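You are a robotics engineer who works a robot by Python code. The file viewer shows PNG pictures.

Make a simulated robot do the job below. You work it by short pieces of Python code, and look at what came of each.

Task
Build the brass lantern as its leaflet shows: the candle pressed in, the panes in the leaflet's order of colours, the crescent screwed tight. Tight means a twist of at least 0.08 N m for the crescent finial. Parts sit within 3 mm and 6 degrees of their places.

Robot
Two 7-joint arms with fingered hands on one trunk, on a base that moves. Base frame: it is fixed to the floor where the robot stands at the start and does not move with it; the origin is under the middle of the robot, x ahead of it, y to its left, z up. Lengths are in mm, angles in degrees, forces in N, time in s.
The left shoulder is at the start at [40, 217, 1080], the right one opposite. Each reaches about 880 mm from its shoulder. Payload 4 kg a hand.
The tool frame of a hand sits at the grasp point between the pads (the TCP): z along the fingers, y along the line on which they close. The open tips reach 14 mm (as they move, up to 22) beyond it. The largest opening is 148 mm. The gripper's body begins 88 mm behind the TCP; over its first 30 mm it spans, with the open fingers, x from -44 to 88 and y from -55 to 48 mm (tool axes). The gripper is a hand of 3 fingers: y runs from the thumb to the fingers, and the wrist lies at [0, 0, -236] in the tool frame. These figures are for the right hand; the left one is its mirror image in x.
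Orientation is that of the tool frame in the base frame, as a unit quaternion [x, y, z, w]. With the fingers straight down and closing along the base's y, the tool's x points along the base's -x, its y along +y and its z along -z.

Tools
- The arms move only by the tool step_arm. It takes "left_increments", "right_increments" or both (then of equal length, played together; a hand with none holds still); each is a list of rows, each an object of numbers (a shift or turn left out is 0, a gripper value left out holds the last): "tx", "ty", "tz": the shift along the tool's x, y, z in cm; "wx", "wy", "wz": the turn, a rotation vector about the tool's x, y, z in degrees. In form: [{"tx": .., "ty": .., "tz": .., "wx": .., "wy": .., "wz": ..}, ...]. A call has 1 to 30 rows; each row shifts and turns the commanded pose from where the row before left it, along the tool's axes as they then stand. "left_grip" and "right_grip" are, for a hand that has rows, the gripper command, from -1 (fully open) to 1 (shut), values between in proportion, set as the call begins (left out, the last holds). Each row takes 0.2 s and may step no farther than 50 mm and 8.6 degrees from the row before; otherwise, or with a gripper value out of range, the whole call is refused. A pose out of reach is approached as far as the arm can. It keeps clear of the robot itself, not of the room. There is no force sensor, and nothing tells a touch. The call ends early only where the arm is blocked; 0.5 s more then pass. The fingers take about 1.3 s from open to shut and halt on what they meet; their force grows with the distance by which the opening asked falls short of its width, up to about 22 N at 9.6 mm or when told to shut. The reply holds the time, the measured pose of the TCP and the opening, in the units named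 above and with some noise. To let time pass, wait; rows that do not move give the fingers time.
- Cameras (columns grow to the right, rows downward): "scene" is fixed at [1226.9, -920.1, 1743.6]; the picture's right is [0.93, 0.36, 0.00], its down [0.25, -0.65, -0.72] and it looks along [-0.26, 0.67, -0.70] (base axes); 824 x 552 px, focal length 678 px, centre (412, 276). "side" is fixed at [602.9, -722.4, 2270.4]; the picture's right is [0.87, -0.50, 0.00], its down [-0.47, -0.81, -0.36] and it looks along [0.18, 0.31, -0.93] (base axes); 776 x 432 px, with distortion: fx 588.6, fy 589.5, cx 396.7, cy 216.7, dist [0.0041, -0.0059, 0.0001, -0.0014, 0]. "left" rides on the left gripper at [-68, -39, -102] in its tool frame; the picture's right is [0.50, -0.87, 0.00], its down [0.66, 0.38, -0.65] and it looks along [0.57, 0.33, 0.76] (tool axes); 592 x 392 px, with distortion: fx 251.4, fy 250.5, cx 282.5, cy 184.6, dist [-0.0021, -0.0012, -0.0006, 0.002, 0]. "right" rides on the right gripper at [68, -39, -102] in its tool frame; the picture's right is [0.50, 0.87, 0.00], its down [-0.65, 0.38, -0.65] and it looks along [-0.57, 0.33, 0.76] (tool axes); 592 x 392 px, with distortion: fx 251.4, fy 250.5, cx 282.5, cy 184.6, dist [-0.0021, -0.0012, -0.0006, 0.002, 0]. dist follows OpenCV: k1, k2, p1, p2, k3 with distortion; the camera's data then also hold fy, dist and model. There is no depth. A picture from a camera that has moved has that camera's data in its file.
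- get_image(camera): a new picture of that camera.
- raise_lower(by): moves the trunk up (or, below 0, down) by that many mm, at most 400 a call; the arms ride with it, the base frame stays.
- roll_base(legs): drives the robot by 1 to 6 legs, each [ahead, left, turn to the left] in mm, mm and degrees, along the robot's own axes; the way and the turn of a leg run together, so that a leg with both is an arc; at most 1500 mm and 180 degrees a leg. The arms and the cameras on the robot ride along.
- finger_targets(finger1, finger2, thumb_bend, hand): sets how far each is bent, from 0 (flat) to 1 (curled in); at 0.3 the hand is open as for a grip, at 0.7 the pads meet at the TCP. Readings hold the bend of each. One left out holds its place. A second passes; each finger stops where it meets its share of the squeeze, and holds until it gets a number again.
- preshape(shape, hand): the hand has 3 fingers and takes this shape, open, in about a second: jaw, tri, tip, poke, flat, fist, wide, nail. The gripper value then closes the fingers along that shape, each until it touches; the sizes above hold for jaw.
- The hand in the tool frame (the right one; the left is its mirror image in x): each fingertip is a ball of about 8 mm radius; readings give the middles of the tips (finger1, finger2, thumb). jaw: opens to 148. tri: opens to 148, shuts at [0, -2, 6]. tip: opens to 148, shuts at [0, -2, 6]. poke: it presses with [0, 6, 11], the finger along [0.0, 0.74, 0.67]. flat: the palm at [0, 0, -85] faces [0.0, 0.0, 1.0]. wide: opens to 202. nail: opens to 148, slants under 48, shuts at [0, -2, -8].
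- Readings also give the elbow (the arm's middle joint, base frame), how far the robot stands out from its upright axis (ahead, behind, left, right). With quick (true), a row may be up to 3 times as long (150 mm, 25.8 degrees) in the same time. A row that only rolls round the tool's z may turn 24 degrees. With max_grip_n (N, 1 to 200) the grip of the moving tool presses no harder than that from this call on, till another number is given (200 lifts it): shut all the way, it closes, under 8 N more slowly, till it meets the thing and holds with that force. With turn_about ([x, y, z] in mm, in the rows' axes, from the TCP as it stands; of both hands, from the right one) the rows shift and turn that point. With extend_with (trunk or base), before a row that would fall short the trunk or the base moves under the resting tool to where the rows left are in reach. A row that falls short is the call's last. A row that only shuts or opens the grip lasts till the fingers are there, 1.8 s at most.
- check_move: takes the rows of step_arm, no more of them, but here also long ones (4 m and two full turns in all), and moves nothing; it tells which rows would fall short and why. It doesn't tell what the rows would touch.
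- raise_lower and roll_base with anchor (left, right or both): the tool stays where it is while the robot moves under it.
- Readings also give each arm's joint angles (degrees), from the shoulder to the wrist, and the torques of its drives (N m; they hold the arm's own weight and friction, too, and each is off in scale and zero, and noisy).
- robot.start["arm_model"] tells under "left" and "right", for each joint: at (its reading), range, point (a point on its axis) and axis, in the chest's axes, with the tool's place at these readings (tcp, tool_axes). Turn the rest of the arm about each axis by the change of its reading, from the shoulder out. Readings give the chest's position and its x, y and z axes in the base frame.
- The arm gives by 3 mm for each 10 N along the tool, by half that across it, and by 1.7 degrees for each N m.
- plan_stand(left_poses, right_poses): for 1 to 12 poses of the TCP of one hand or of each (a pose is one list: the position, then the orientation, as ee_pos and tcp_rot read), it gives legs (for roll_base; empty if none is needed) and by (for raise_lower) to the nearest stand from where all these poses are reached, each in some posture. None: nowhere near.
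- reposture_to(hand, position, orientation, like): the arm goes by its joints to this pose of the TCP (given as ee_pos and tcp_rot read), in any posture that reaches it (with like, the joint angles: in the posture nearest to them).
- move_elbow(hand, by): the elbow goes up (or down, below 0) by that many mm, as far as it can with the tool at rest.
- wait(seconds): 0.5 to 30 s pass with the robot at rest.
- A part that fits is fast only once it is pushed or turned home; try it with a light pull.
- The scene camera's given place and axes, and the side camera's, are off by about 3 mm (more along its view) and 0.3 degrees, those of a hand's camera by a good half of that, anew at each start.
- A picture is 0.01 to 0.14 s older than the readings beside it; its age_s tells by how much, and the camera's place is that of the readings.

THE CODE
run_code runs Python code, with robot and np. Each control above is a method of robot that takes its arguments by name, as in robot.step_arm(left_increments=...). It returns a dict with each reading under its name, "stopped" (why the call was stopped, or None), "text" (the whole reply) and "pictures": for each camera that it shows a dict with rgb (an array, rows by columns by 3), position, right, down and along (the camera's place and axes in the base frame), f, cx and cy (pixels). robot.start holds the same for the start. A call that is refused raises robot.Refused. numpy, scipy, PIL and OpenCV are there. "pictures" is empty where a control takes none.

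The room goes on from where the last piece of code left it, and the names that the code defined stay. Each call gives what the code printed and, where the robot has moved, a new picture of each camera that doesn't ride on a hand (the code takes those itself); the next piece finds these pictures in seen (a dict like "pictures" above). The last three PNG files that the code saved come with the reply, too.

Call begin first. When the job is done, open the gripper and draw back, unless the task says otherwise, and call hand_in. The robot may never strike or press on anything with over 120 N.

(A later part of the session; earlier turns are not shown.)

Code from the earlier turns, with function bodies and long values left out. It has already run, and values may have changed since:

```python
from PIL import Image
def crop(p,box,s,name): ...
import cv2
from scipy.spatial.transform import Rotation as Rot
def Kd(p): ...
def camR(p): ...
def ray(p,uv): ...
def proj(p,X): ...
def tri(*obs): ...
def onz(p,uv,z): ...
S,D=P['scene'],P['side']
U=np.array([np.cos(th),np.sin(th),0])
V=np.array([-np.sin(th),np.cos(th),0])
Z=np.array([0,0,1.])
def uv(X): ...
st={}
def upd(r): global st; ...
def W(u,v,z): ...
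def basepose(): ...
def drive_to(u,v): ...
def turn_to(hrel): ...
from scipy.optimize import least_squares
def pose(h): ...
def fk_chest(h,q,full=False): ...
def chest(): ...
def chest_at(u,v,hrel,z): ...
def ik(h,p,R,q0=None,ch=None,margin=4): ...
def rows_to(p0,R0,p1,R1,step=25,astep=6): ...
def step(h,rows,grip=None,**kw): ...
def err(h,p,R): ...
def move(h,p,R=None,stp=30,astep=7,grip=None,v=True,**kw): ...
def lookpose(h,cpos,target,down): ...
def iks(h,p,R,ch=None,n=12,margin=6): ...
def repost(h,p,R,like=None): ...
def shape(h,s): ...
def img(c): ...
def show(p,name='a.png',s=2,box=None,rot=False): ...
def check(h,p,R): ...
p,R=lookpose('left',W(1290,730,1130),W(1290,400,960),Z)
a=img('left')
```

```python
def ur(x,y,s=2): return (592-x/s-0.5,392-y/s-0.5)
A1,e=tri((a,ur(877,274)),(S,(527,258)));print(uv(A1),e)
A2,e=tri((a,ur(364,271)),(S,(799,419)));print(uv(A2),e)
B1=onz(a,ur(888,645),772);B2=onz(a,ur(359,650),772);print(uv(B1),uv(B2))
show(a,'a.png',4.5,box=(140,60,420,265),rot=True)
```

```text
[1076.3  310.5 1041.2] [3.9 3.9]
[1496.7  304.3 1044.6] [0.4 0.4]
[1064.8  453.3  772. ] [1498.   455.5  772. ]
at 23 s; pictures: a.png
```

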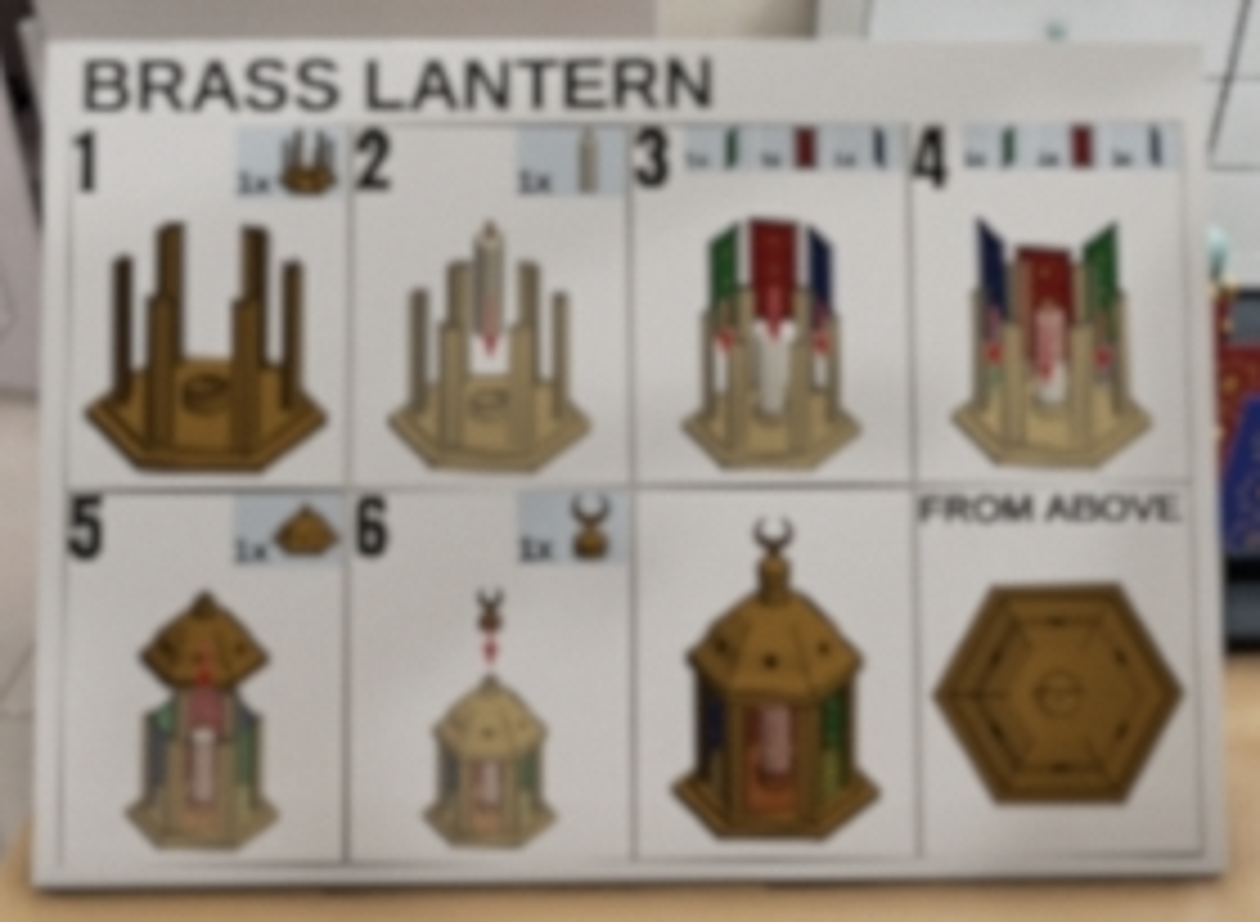

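```python
N=0.879*V+0.477*Z; UP=-0.477*V+0.879*Z
def lf(u,s): return W(u,454,772)+UP*s
LI=[]
for i,(u,s) in enumerate([(1190,200),(1380,200)]):
    t=lf(u,s)
    p,R=lookpose('left',t+N*245,t,Z)
    move('left',p,R)
    ims=[img('left') for k in range(4)]
    b=dict(ims[0]);b['rgb']=np.mean([x['rgb'] for x in ims],0).astype(np.uint8);LI.append(b)
    show(b,'ab'[i]+'.png',3.6,box=(130,0,450,300),rot=True)
```

```text
left at [1189.7  463.6  998.5] err [-0.1  0.6 -1.2] [ 0.1 -0.2 -0.1] q [  89.  -12.  -82.   56. -124.   90.  101.] w 201.7
left at [1287.   462.7  997.3] err [ 85.4 -35.2  -0. ] [-0.2 -0.3  0.1] q [  92.  -24.  -82.   10. -114.   89.   66.] w 201.7
at 27 s; pictures: scene, side, a.png, b.png
```

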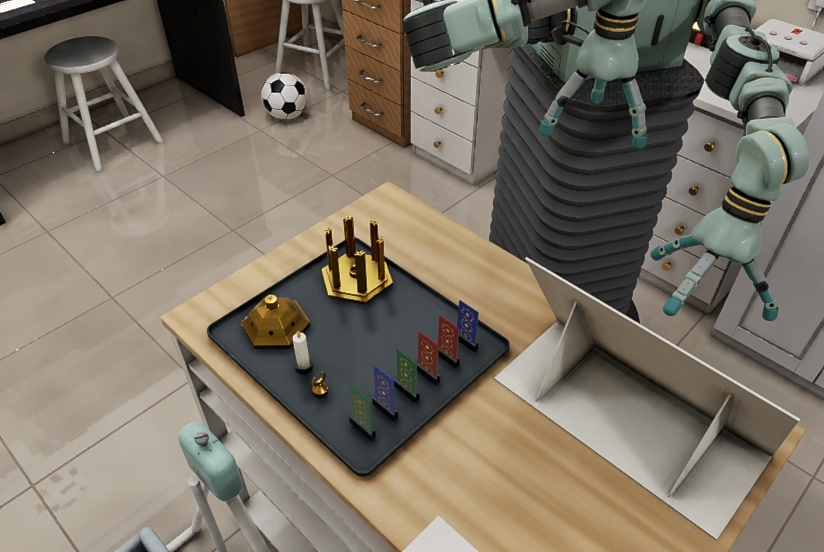

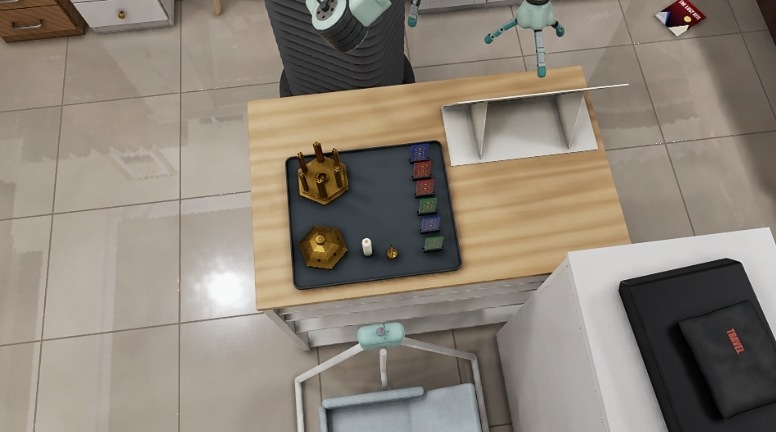

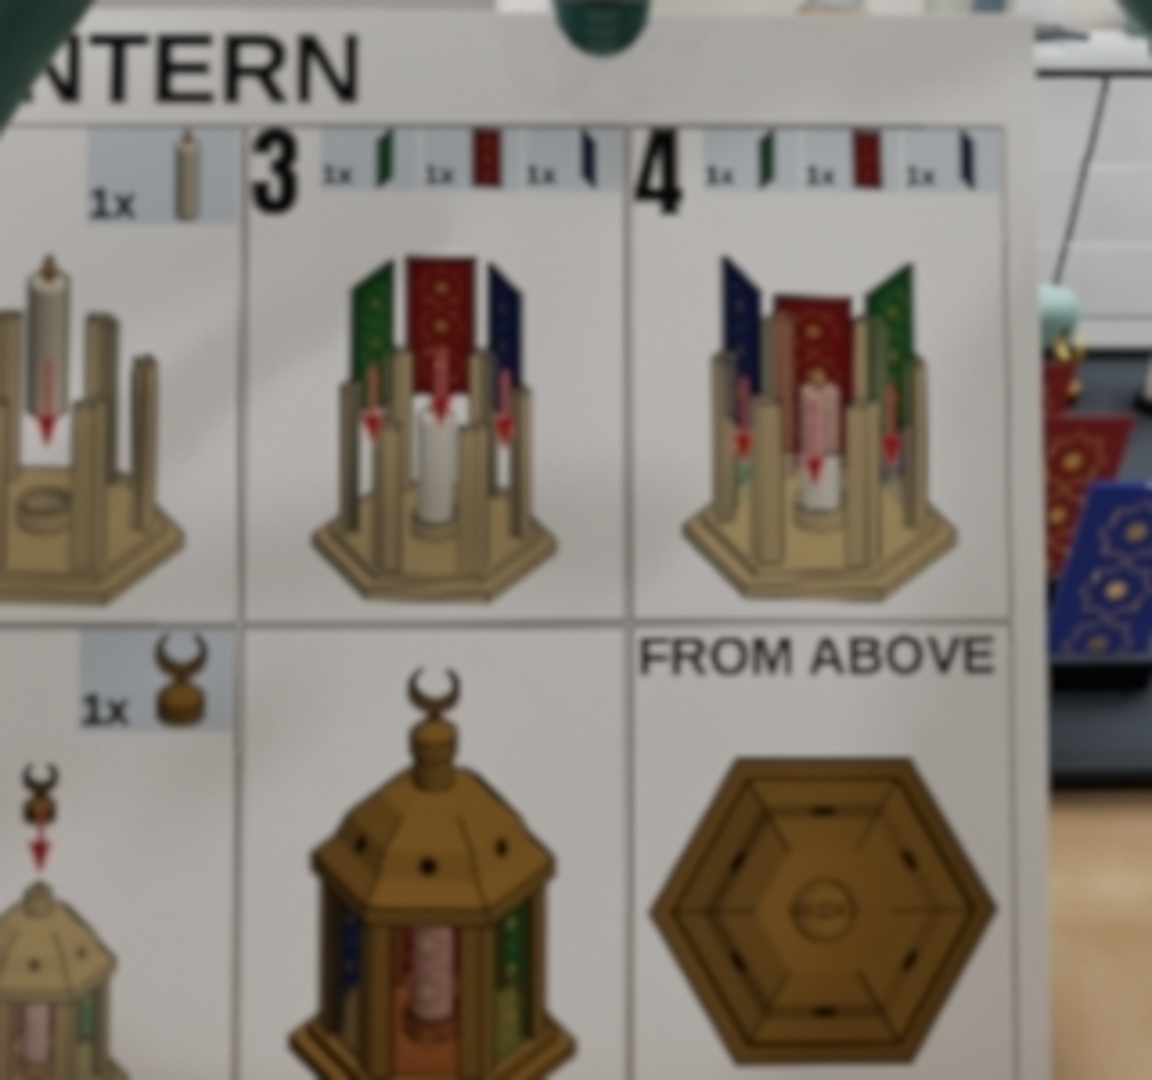

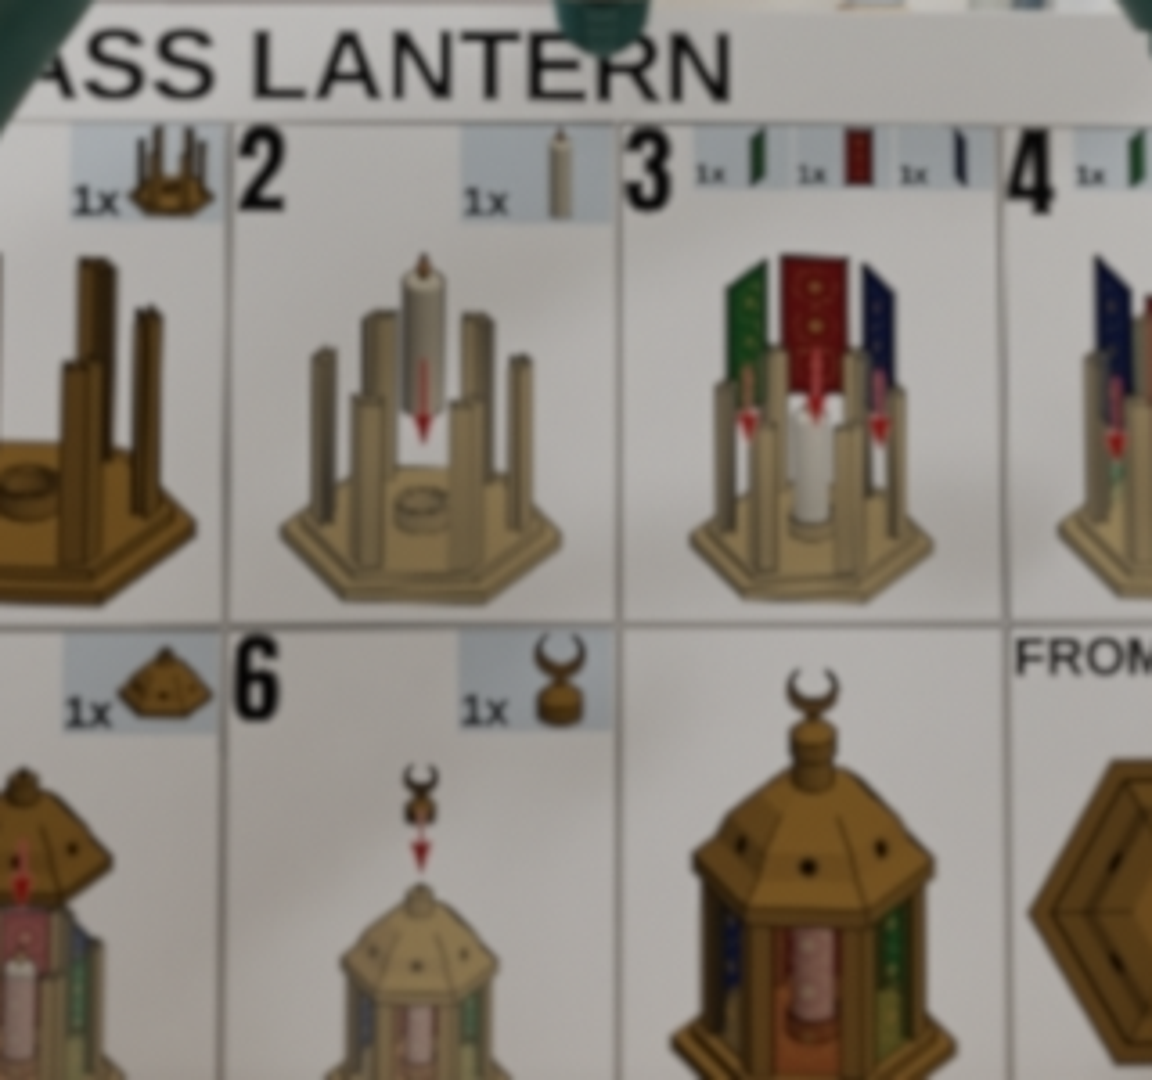

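```python
p,R=lookpose('left',W(1290,730,1180),W(1290,400,1010),Z)
move('left',p,R)
shape('left','jaw')
def Rdown(yaw_rel):
    # fingers down; tool y points along table angle yaw_rel (deg from U)
    a=np.radians(yaw_rel); y=np.cos(a)*U+np.sin(a)*V; z=-Z; return np.array([np.cos(a)*0+np.cross(y,z),y,z]).T
c,C=chest()
p=c+C@np.array([380,300,0]);p[2]=1170
R=Rdown(-30+90+60)
check('left',p,R)
move('left',p,R)
print(st['stands out'])
```

```text
left at [1285.   620.8 1115.5] err [ 3.1 -3.7 -0.5] [ 0.1 -0.  -0.4] q [ 102.   16.  -81.   81. -113.   98.   97.] w 201.7
every row is in reach
left fingertips at the last pose, as now bent (base frame): [[1640.0, 459.0, 1164.0], [1497.0, 441.0, 1164.0], [1582.0, 327.0, 1163.0]]
left at [1284.4  996.5 1167.7] err [-3.1 -1.1  2.3] [0.2 0.2 0.1] q [ 130.   58. -102.  114. -107.  127.  -18.] w 147.9
[483.0, 276.0, 583.0, 539.0]
at 34 s; pictures: scene, side
```

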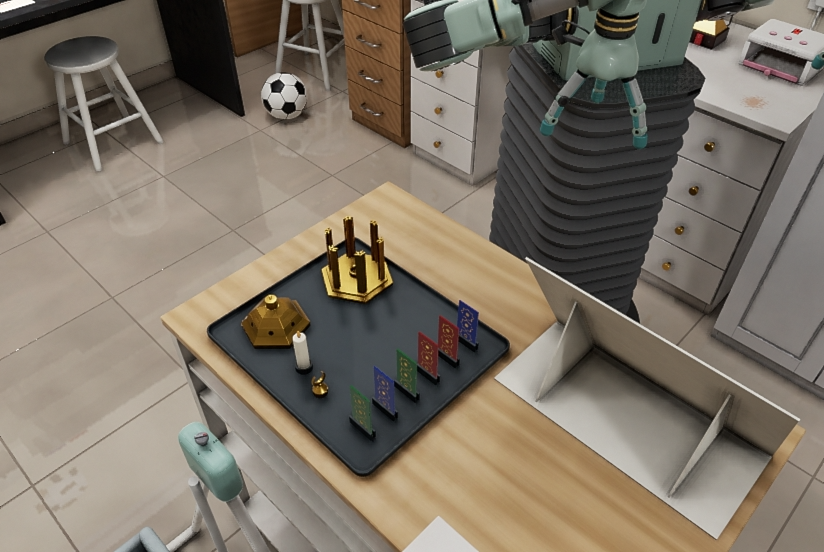

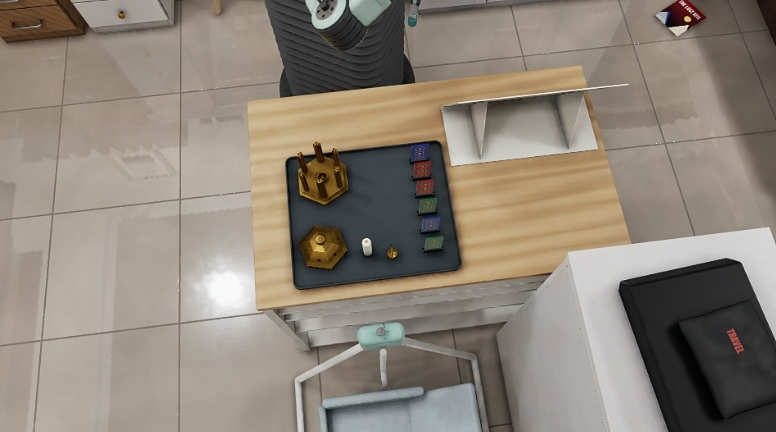

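```python
drive_to(150,900);drive_to(150,290);turn_to(45)
for s in [(215,280,45,1130),(215,280,55,1130),(215,250,40,1130)]:
    ch=chest_at(*s);print(s)
    for n,pt in [('pG',(988,33,870)),('pB',(988,297,870)),('pB up',(988,297,990)),('lan',(719,259,890)),('lan up',(719,259,1000)),('roof',(700,78,850)),('fin',(882,32,790))]:
        q,e=ik('right',W(*pt),Rdown(90),[100,40,-80,80,-120,130,60],ch)
        print('  ',n,q.round(),round(e,1),'elbow',uv(ch[1]@fk_chest('right',q,True)[2][3]+ch[0]).round())
```

```text
base uv [153. 898.   0.] head rel -29.8
base uv [151.5 286.9   0. ] head rel -29.7
base uv [145.7 289.2   0. ] head rel 45.599999999999994
(215, 280, 45, 1130)
   pG [  82.   79.  -86.   53. -122.  105.   75.] 0.0 elbow [ 715.  -25. 1121.]
   pB [  82.   53.  -79.   51. -133.  111.   96.] 0.0 elbow [ 762.  133. 1104.]
   pB up [  99.   52.  -87.   47. -138.  127.   86.] 0.0 elbow [ 761.  143. 1172.]
   lan [  78.   78.  -78.  130. -128.  112.  149.] 0.0 elbow [ 718.  -20. 1117.]
   lan up [  91.   76.  -69.  126. -128.  137.  136.] 0.0 elbow [ 725.   -5. 1145.]
   roof [ 104.  113. -110.  134. -133.  109.  122.] 0.0 elbow [ 565. -166. 1092.]
   fin [  85.   94. -106.   87. -112.   82.  104.] 0.0 elbow [ 657. -102. 1123.]
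(215, 280, 55, 1130)
   pG [  91.   95.  -97.   58. -119.  103.   75.] 0.0 elbow [ 715.  -21. 1128.]
   pB [  80.   71.  -80.   63. -128.  108.  102.] 0.0 elbow [ 774.  117. 1111.]
   pB up [ 100.   69.  -86.   60. -141.  131.   88.] 0.0 elbow [ 775.  127. 1162.]
   lan [  95.   95.  -96.  135. -126.  109.  150.] 0.0 elbow [ 715.  -20. 1128.]
   lan up [ 103.   91.  -79.  132. -126.  138.  135.] 0.0 elbow [ 726.   -4. 1142.]
   roof [ 103.  131. -104.  136. -137.  114.  113.] 0.0 elbow [ 539. -150. 1075.]
   fin [ 102.  112. -116.   89. -121.   91.   97.] 0.0 elbow [ 643.  -95. 1095.]
(215, 250, 40, 1130)
   pG [  82.   69.  -82.   51. -127.  107.   77.] 0.0 elbow [ 719.  -41. 1114.]
   pB [  85.   38.  -81.   36. -133.  110.   92.] 0.0 elbow [ 750.  151. 1108.]
   pB up [  99.   36.  -89.   30. -135.  124.   81.] 0.0 elbow [ 745.  167. 1181.]
   lan [  70.   64.  -65.  124. -137.  124.  144.] 0.0 elbow [ 725.  -17. 1079.]
   lan up [  86.   62.  -64.  121. -136.  143.  134.] 0.0 elbow [ 735.   -0. 1133.]
   roof [  93.   98. -103.  134. -128.  100.  135.] 0.0 elbow [ 605. -182. 1123.]
   fin [  74.   84.  -93.   86. -115.   85.  108.] 0.0 elbow [ 666. -123. 1112.]
at 47 s; pictures: scene, side
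```

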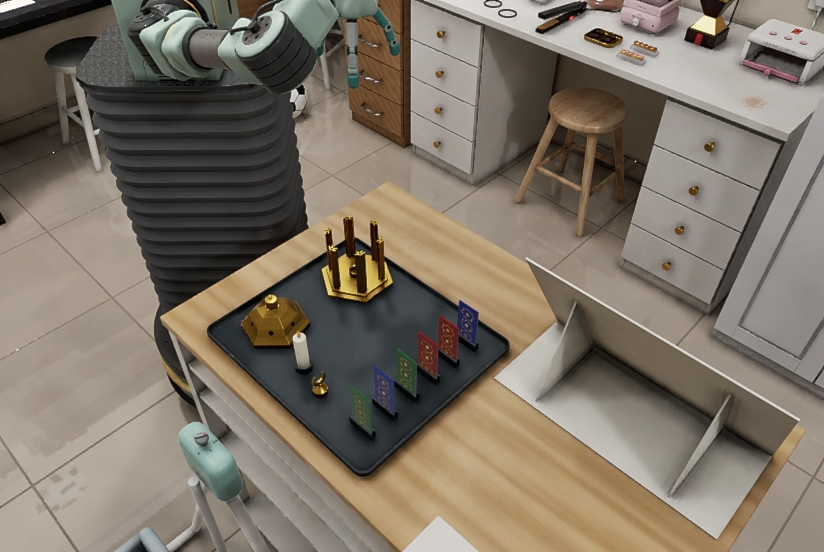

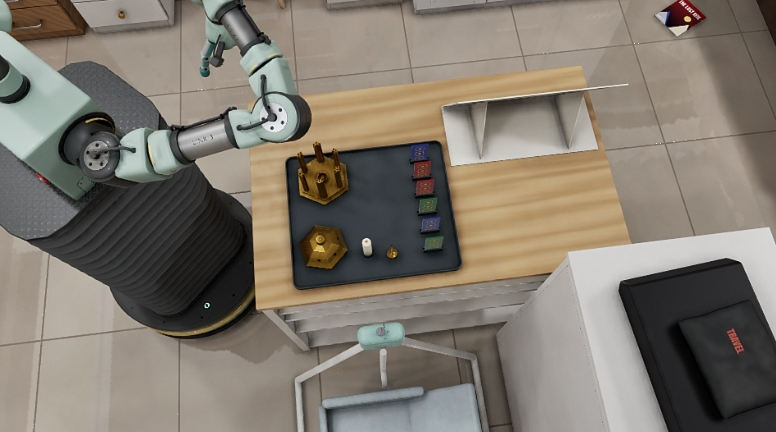

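```python
drive_to(208,280)
upd(robot.raise_lower(by=-50))
move('right',W(660,259,1080),Rdown(150))
L=[]
for k in range(12):
    r=robot.get_image(camera='right');L.append(list(r['right_ee_pos'])+list(r['right_tcp_rot'])+list(r['robot x, y, heading'])) if 'right_ee_pos' in r else None
print(r.keys())
if L: print(np.array(L).std(0).tolist())
a=img('right');show(a)
print({k:v for k,v in a.items() if k!='rgb'}); print(st['right_ee_pos'],st['right_tcp_rot'])
```

```text
base uv [215.6 276.1   0. ] head rel 45.4
right at [ 660.4  256.3 1082.5] err [ 0.7  2.7 -2.5] [-0.3  0.   0.4] q [ 112.   73.  -76.  132. -116.  142.   86.] w 148.1
dict_keys(['stopped', 'text', 'taken', 'pictures'])
{'position': array([ 675.9,  -95.3, 1183.7]), 'right': array([-0.9,  0.4,  0. ]), 'down': array([0.3, 0.7, 0.7]), 'along': array([ 0.3,  0.6, -0.8]), 'f': 251.4, 'cx': 282.5, 'cy': 184.6, 'fy': 250.5, 'dist': array([-0., -0., -0.,  0.,  0.]), 'model': 'radial', 'age_s': 0.035}
[708.0, -24.6, 1082.5] [-0.312, 0.95, 0.002, 0.001]
at 53 s; pictures: scene, side, a.png
```

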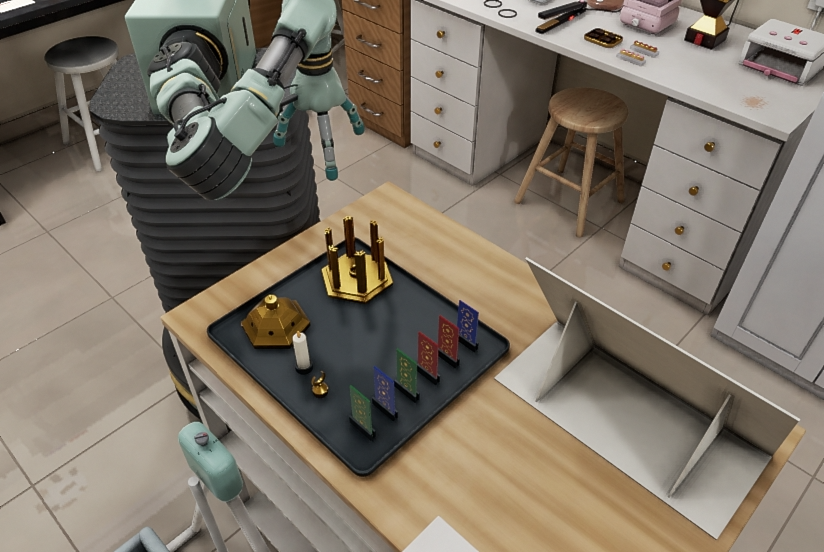

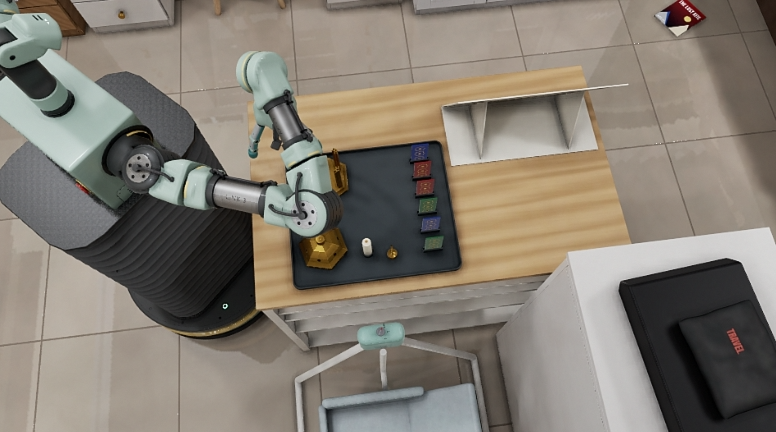

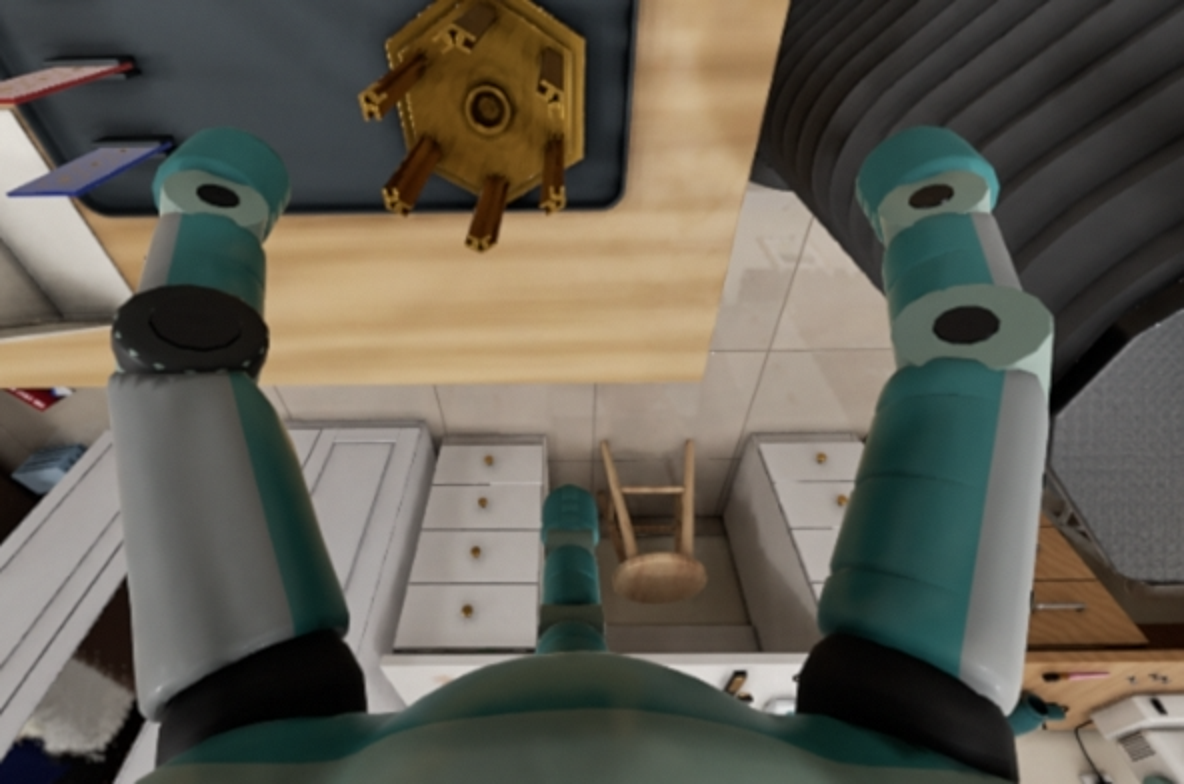

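```python
np.set_printoptions(precision=2,suppress=True,linewidth=170)
L=[];M=[]
for k in range(8):
    r=upd(robot.wait(seconds=0.5));L.append(list(r['right_ee_pos'])+list(r['right_tcp_rot'])+list(r['robot x, y, heading']))
    a=img('right');M.append(list(a['position'])+list(a['along']*100))
print(np.array(L));print(np.array(M))
move('right',W(719,259,985),Rdown(150))
move('right',W(719,259,985),Rdown(150))
a=img('right');show(a);show(a,'b.png',6,(190,0,390,190))
```

```text
[[ 707.9   -24.5  1082.4    -0.31    0.95    0.      0.    307.    168.7    22.2 ]
 [ 707.9   -24.4  1082.4    -0.31    0.95    0.      0.    307.    168.7    22.2 ]
 [ 707.9   -24.5  1082.4    -0.31    0.95    0.      0.    307.    168.7    22.2 ]
 [ 707.9   -24.5  1082.4    -0.31    0.95    0.      0.    307.    168.7    22.2 ]
 [ 707.9   -24.5  1082.4    -0.31    0.95    0.      0.    307.    168.7    22.2 ]
 [ 707.9   -24.5  1082.4    -0.31    0.95    0.      0.    307.    168.7    22.2 ]
 [ 707.9   -24.5  1082.4    -0.31    0.95    0.      0.    307.    168.7    22.2 ]
 [ 707.9   -24.5  1082.4    -0.31    0.95    0.      0.    307.    168.7    22.2 ]]
[[ 675.8   -95.2  1183.7    26.24   60.17  -75.44]
 [ 675.8   -95.2  1183.6    26.23   60.17  -75.44]
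 [ 675.8   -95.2  1183.6    26.24   60.17  -75.44]
 [ 675.8   -95.2  1183.7    26.24   60.17  -75.44]
 [ 675.8   -95.2  1183.6    26.24   60.17  -75.44]
 [ 675.8   -95.2  1183.6    26.24   60.17  -75.44]
 [ 675.8   -95.2  1183.6    26.24   60.17  -75.44]
 [ 675.8   -95.2  1183.6    26.24   60.17  -75.44]]
right at [717.77 259.87 985.4 ] err [ 0.79 -1.29 -0.4 ] [ 0.25 -0.04 -0.18] q [  96.   78.  -82.  128. -124.  125.   83.] w 148.1
right at [719.89 260.24 985.1 ] err [-1.31 -0.79 -0.1 ] [ 0.14 -0.07 -0.18] q [  96.   78.  -82.  128. -124.  125.   83.] w 148.1
at 59 s; pictures: scene, side, a.png, b.png
```

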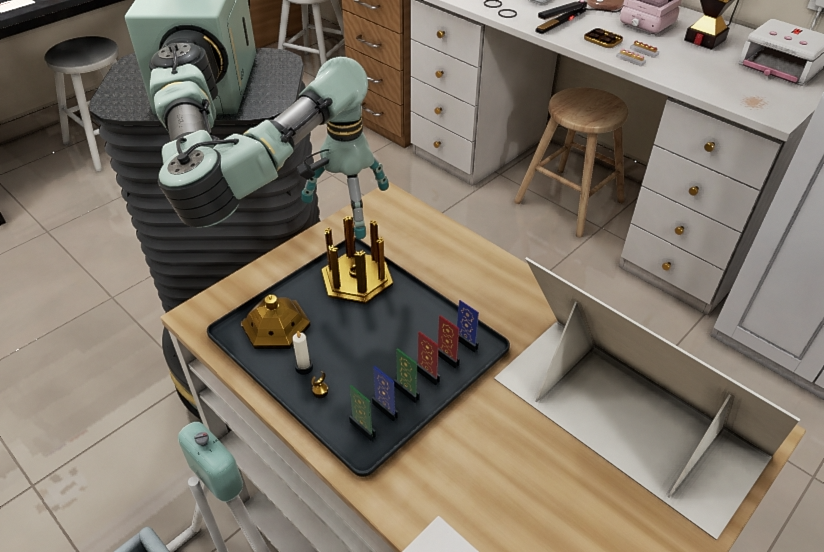

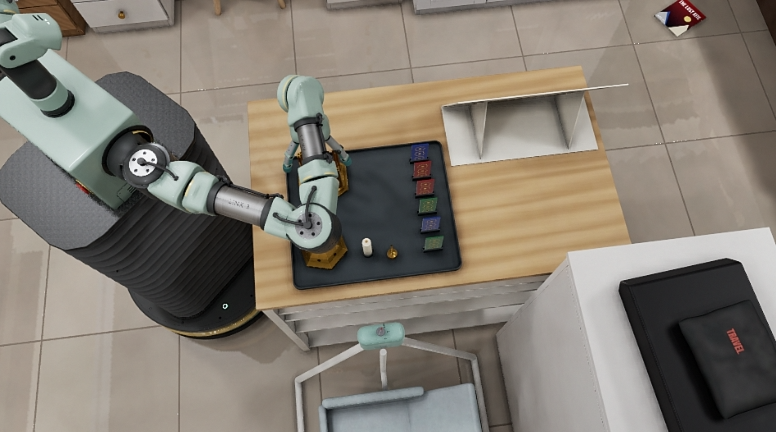

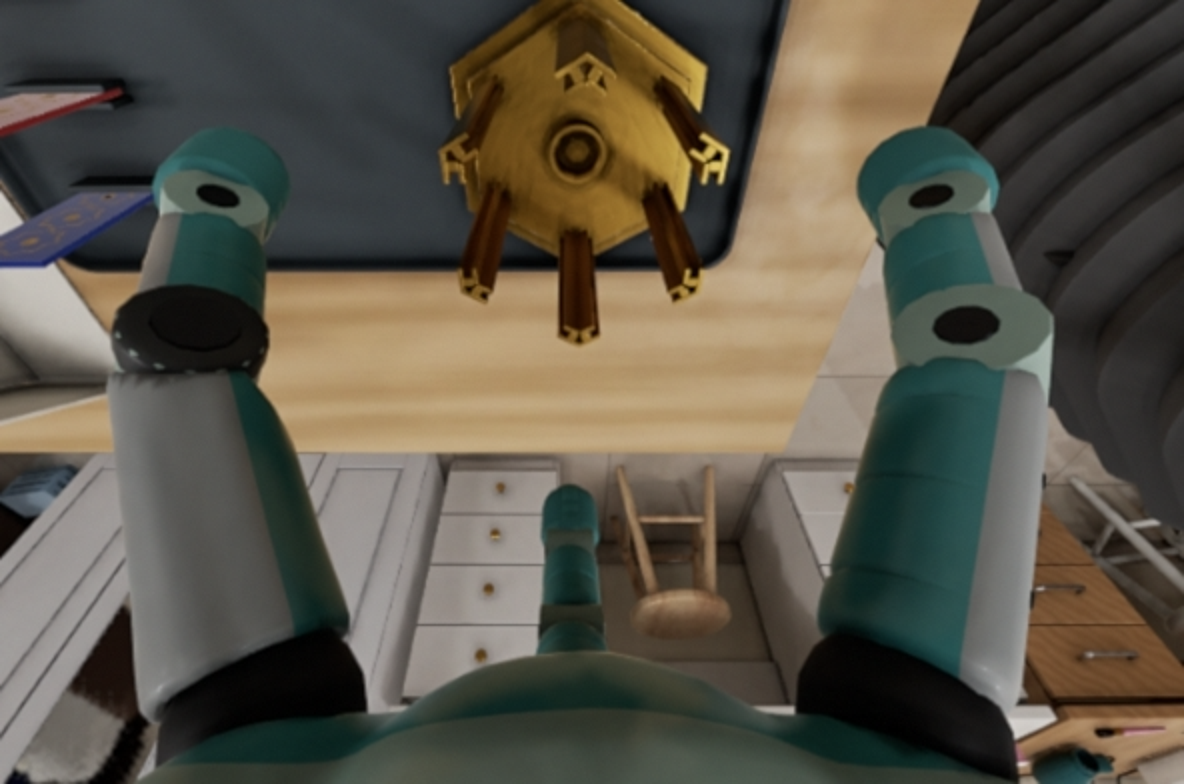

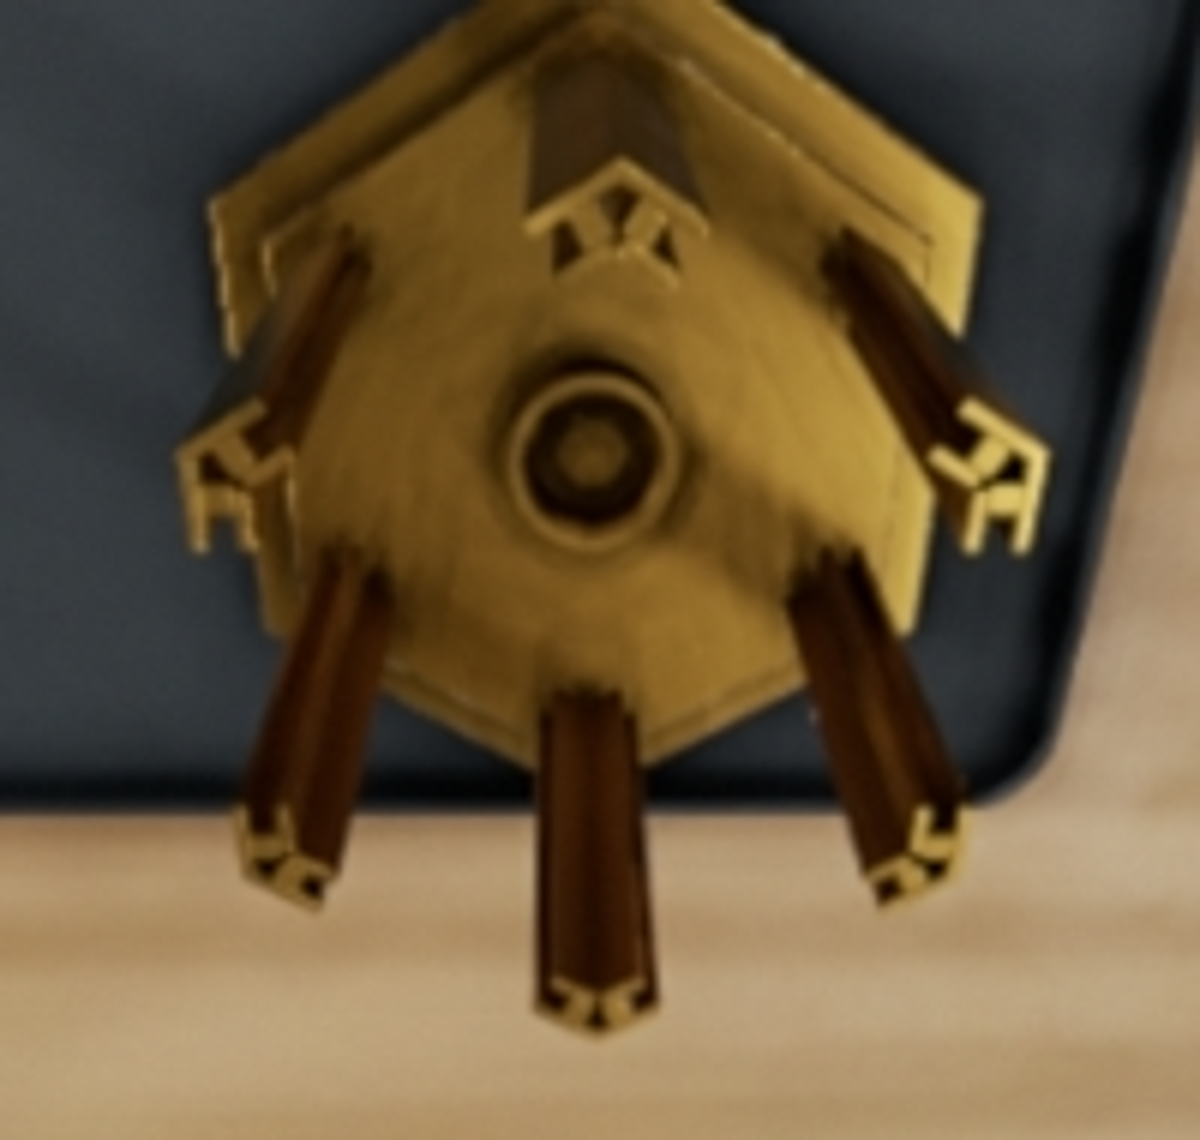

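```python
def snap(c='right',n=2):
    ims=[img(c) for k in range(n)]
    b=dict(ims[-1]);b['rgb']=np.mean([x['rgb'] for x in ims],0).round().astype(np.uint8)
    if c in('left','right'): b['tp'],b['tR']=pose(c)
    return b
def yaw_of(h='right'):
    R=pose(h)[1];return np.degrees(np.arctan2(R[:,1]@V,R[:,1]@U))
YAW=[150.]
def mv(u,v,z,yaw,h='right',stp=30,astep=8,grip=None,ver=True,**kw):
    # fingers down; the turn goes through the unwrapped yaw
    p0,R0=pose(h);y0=yaw_of(h);y0+=360*round((YAW[0]-y0)/360);p1=W(u,v,z)
    k=int(max(1,np.ceil(abs(yaw-y0)/120)));rows=[];pa,Ra=p0,R0
    for i in range(1,k+1):
        pb=p0+(p1-p0)*i/k;Rb=Rdown(y0+(yaw-y0)*i/k);rows+=rows_to(pa,Ra,pb,Rb,stp,astep);pa,Ra=pb,Rb
    r=step(h,rows,grip,**kw);YAW[0]=yaw
    if ver:
        e,w=err(h,p1,Rdown(yaw));print('at',uv(pose(h)[0]),'err',uv(e),uv(w),'q',np.array(st[h+'_joint angles']).round(),'w',st[h+'_width'])
    return r
VW=[snap()]
for (z,y) in [(930,150),(930,210),(930,270),(930,330),(930,390),(1010,330),(1010,240)]:
    mv(719,259,z,y);upd(robot.wait(seconds=0.5));VW.append(snap())
def mosaic(ims,name,cols=2):
    w=max(i.width for i in ims);h=max(i.height for i in ims);rows=(len(ims)+cols-1)//cols
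    M=Image.new('RGB',(w*cols,h*rows))
    for k,i in enumerate(ims):M.paste(i,((k%cols)*w,(k//cols)*h))
    M.save(name)
def cr(p,box,s):
    im=Image.fromarray(p['rgb']).crop([int(x) for x in box]);return im.resize((int(im.width*s),int(im.height*s)),Image.BICUBIC)
mosaic([cr(v,(160,0,420,260),2.5) for v in VW[:4]],'a.png');mosaic([cr(v,(160,0,420,260),2.5) for v in VW[4:]],'b.png')
```

```text
at [719.32 258.8  928.8 ] err [-0.32  0.2   1.2 ] [-0.32  0.02  0.33] q [  87.   80.  -84.  130. -126.  113.   89.] w 148.1
at [719.   258.77 931.7 ] err [-0.    0.23 -1.7 ] [ 0.18 -0.18 -0.42] q [  90.   79.  -86.  130. -125.  114.   28.] w 148.1
at [718.19 257.88 929.9 ] err [0.81 1.12 0.1 ] [-0.11 -0.02  0.34] q [  91.   80.  -89.  130. -125.  111.  -30.] w 148.1
at [719.97 259.3  929.6 ] err [-0.97 -0.3   0.4 ] [ 0.17  0.15 -0.14] q [  94.   79.  -92.  130. -124.  111.  -90.] w 148.1
at [718.94 259.18 931.1 ] err [ 0.06 -0.18 -1.1 ] [-0.14 -0.07 -0.01] q [  96.   80.  -95.  130. -124.  109. -149.] w 148.1
at [ 717.47  258.55 1010.5 ] err [ 1.53  0.45 -0.5 ] [-0.25 -0.07 -0.4 ] q [ 103.   78.  -84.  127. -123.  128. -100.] w 148.1
at [ 718.74  258.11 1008.5 ] err [0.26 0.89 1.5 ] [ 0.11 -0.01 -0.38] q [  93.   77.  -74.  127. -126.  132.  -11.] w 148.1
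at 78 s; pictures: scene, side, a.png, b.png
```

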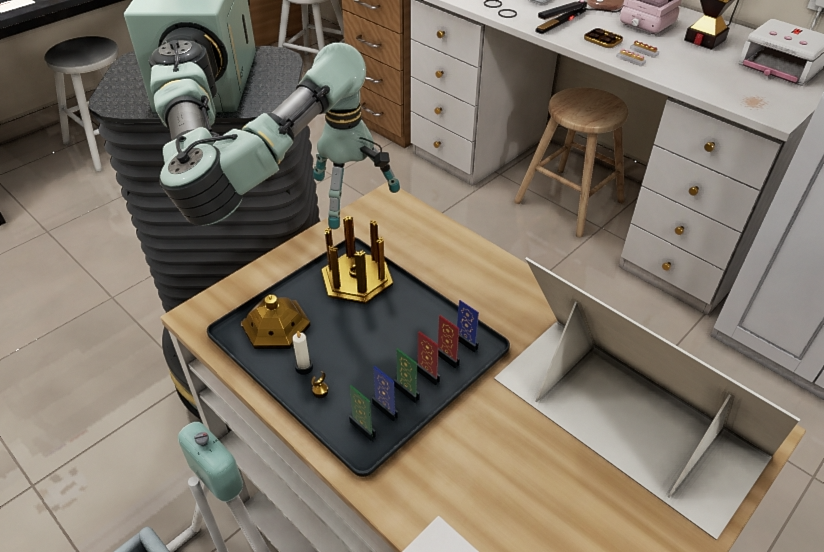

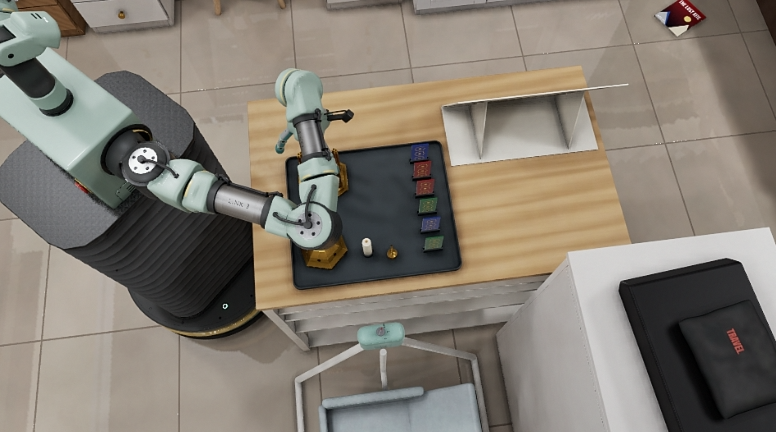

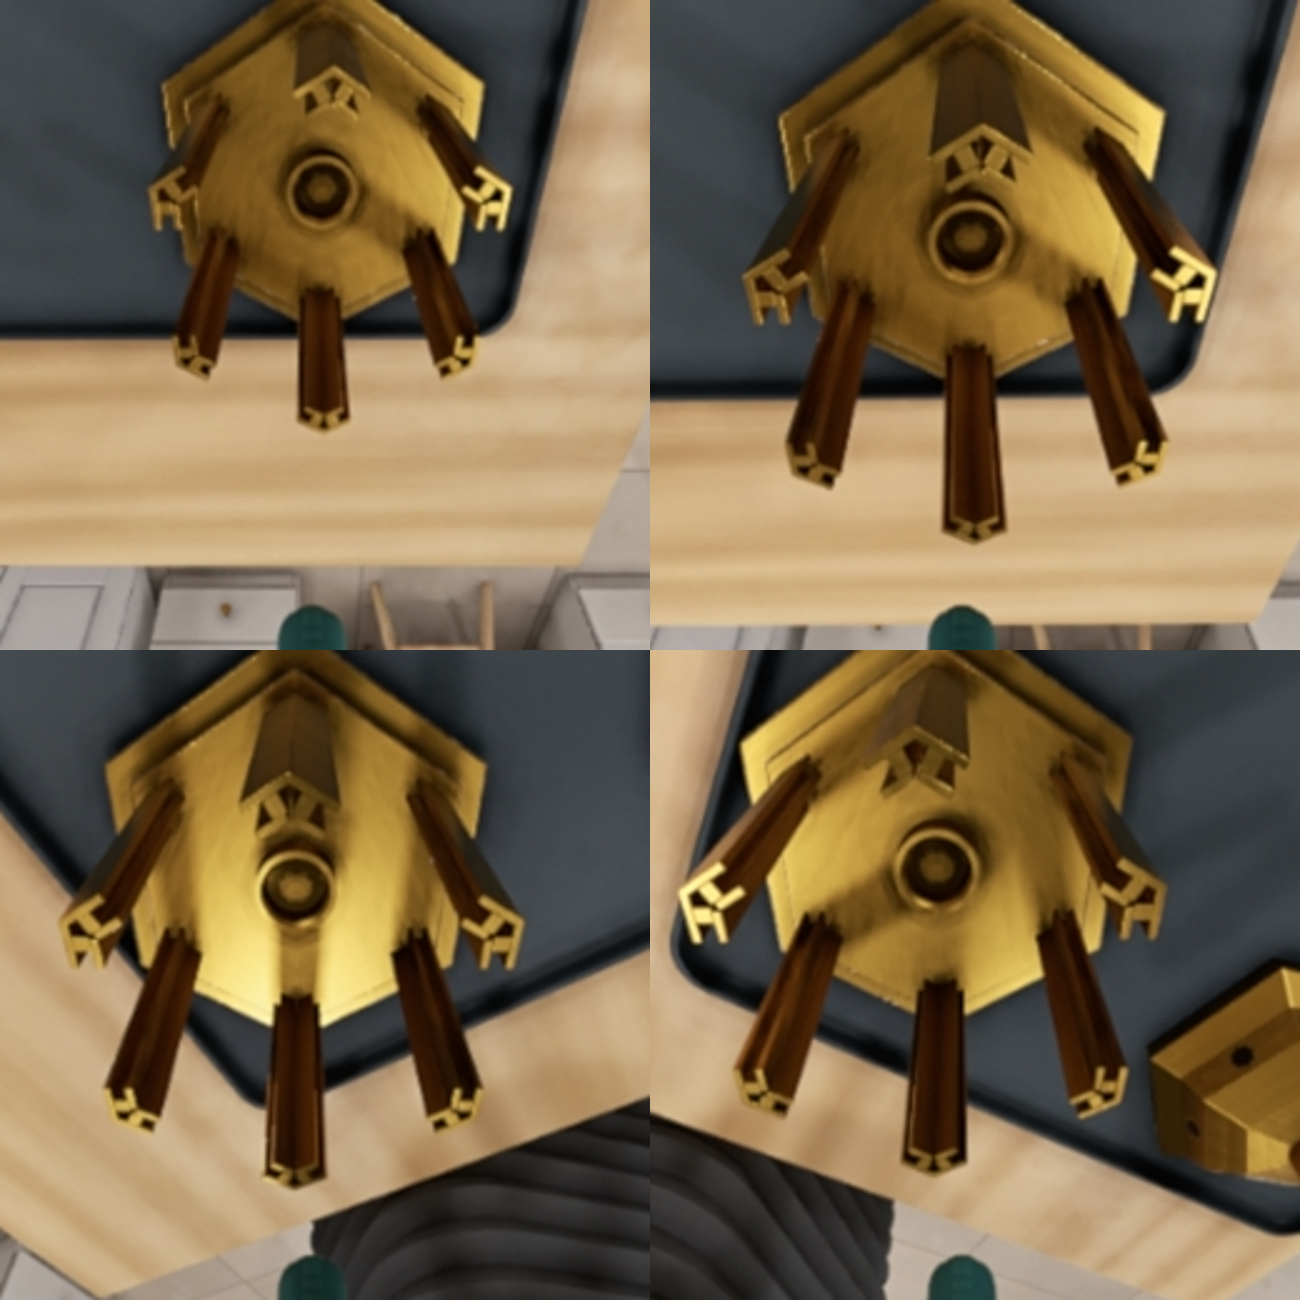

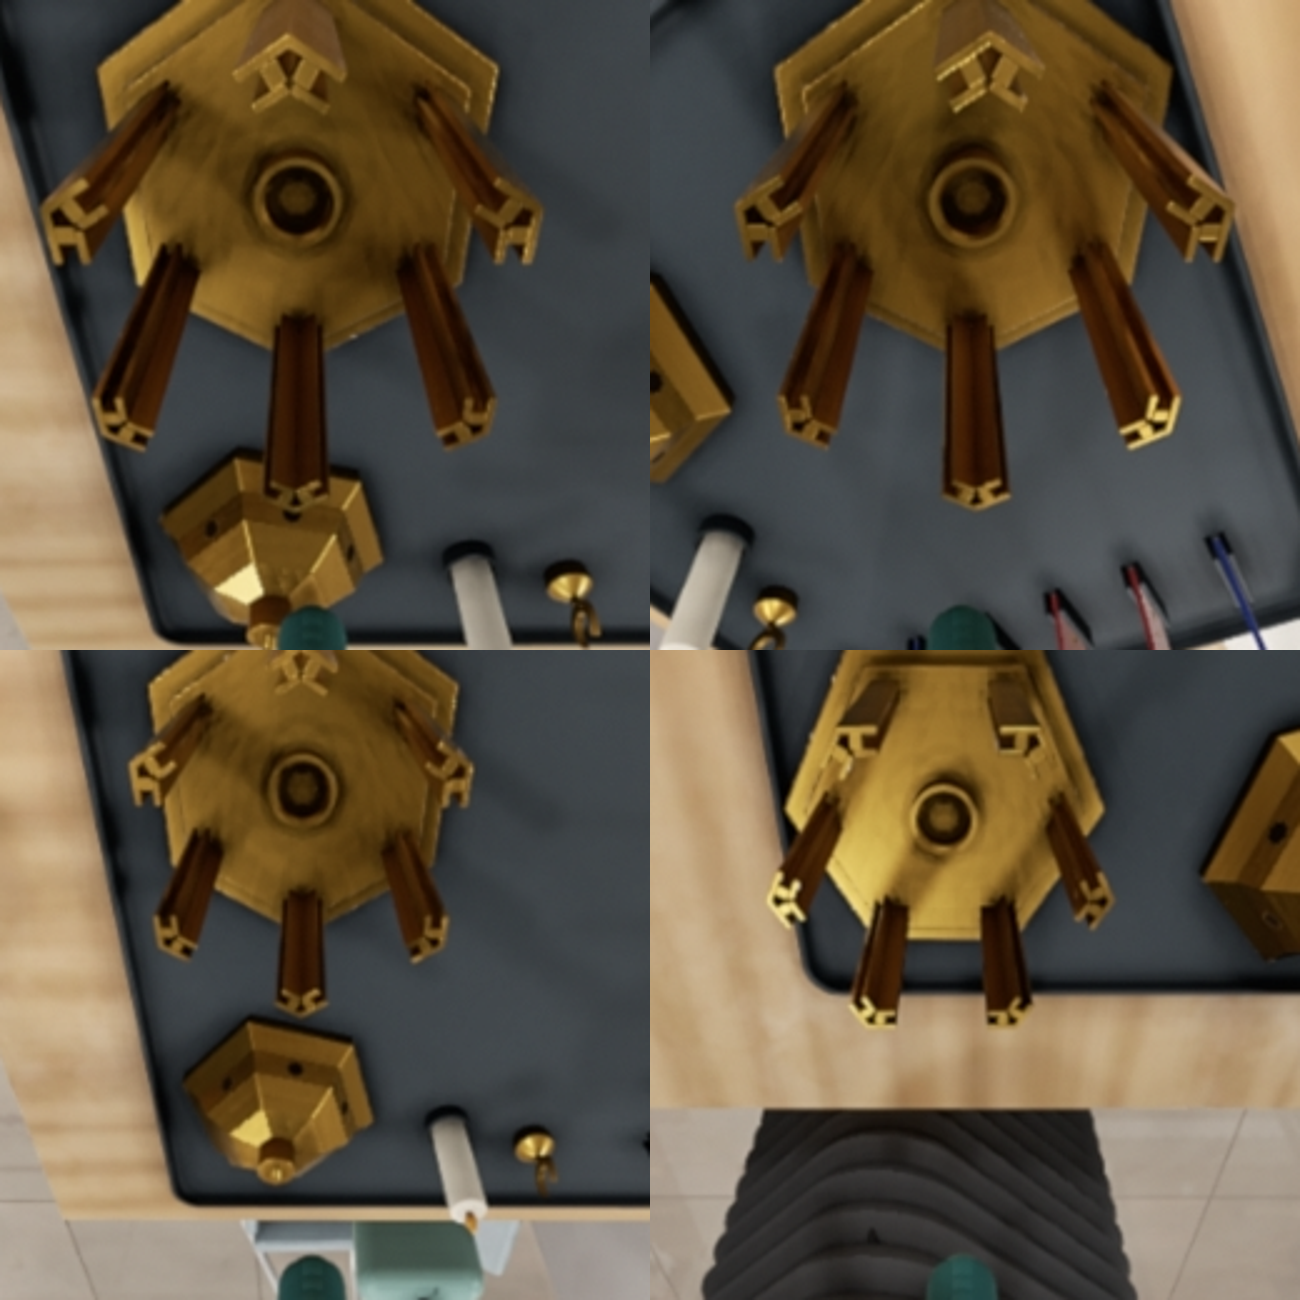

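```python
obs={0:(90,[(334,66),(148,190),(178,366),(324,432),(474,365),(513,190)],(322,190)),
1:(90,[(983,124),(744,277),(790,472),(973,543),(1165,470),(1216,270)],(970,240)),
2:(150,[(290,772),(59,921),(110,1118),(295,1190),(478,1118),(524,921)],(295,890)),
3:(210,[(917,727),(679,893),(740,1099),(934,1176),(1123,1096),(1167,889)],(936,868)),
4:(270,[(290,33),(42,214),(99,434),(297,512),(490,433),(543,211)],(296,199)),
5:(330,[(989,32),(735,208),(785,429),(976,510),(1176,430),(1235,207)],(973,201)),
6:(270,[None,(129,767),(158,946),(301,1015),(445,947),(474,767)],(301,789))}
def m2o(P_):return np.array([160+(P_[0]%650)/2.5,(P_[1]%650)/2.5])
def corr(p,c):
    q=dict(p);R=camR(p);q['position']=np.array(p['position'])+R@c[:3];R2=R@Rot.from_rotvec(np.radians(c[3:6])).as_matrix()
    q['right'],q['down'],q['along']=R2.T;return q
def pol(cu,cv,r,a,z):return W(cu+r*np.cos(np.radians(a)),cv+r*np.sin(np.radians(a)),z)
def res(x):
    cu,cv,zt,r,a0,zc=x[:6];o=[]
    for k,(d,pts,cup) in obs.items():
        p=corr(VW[k],x[6:12])
        for off,pt in zip([180,-120,-60,0,60,120],pts):
            if pt:o+=list(proj(p,pol(cu,cv,r,d+off+a0,zt))[0]-m2o(pt))
        o+=list(proj(p,W(cu,cv,zc))[0]-m2o(cup))
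    return np.r_[o,x[6:9]/2*0.5,x[9:12]/0.2*0.5]
s=least_squares(res,[719,259,890,55,0,800,0,0,0,0,0,0]);print(s.x,np.sqrt(np.mean(s.fun**2)));print(s.fun.round(1))
x0=s.x.copy()
def ortho(p,cu,cv,z,half,res_=0.1,ang=0):
    g=np.arange(-half,half,res_)+res_/2;A,B=np.meshgrid(g,-g);c,s_=np.cos(np.radians(ang)),np.sin(np.radians(ang))
    X=(cu+c*A-s_*B)[...,None]*U+(cv+s_*A+c*B)[...,None]*V+z*Z
    m=(proj(p,X.reshape(-1,3))-0.5).reshape(len(g),len(g),2).astype(np.float32)
    return cv2.remap(p['rgb'],m[...,0],m[...,1],cv2.INTER_CUBIC)
ims=[]
for k in range(1,6):
    d=obs[k][0]
    for off in(180,-120,120):
        a_=d+off+x0[4];c=uv(pol(x0[0],x0[1],x0[3]-6,a_,0))
        ims.append(ortho(corr(VW[k],x0[6:]),c[0],c[1],x0[2],15,0.1,a_-90))
mosaic([Image.fromarray(i) for i in ims]+[Image.fromarray(np.mean(ims,0).astype(np.uint8))],'a.png',4)
```

```text
[714.17 267.4  900.01  60.76   0.02 806.73  -2.17  -3.87  -5.27  -0.62  -0.07   0.04] 1.1603425760728223
[-1.1  0.9 -0.4 -0.2 -1.3  0.3 -1.   0.8 -0.9  1.  -1.6  0.  -0.6  0.4  0.4 -0.4  0.5 -0.8  1.5  0.6  0.8 -0.4 -1.9  0.6  0.7  0.5  0.6 -0.5  0.6  2.4  0.8  1.9  1.8
  1.8  0.5  0.5 -0.7  1.5  0.4  1.5  0.6  0.7  1.  -2.1  1.6 -2.1  2.9  0.8  1.7 -0.8  0.5  1.1  2.1 -2.5  1.5 -0.4 -1.6 -0.7 -2.  -2.7  0.6 -0.4 -0.9 -0.8 -1.3 -0.4
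 -0.4 -2.4 -0.2 -0.  -0.7  1.2 -1.2  0.3 -0.4  1.8 -0.8  0.3 -3.   1.3 -0.6  0.3 -0.6  0.2  0.3 -1.6  0.6  0.1  0.3  0.6 -0.2  0.1  0.2 -1.3  1.  -0.2 -0.5 -1.  -1.3
 -1.6 -0.2  0.1]
at 78 s; pictures: a.png
```

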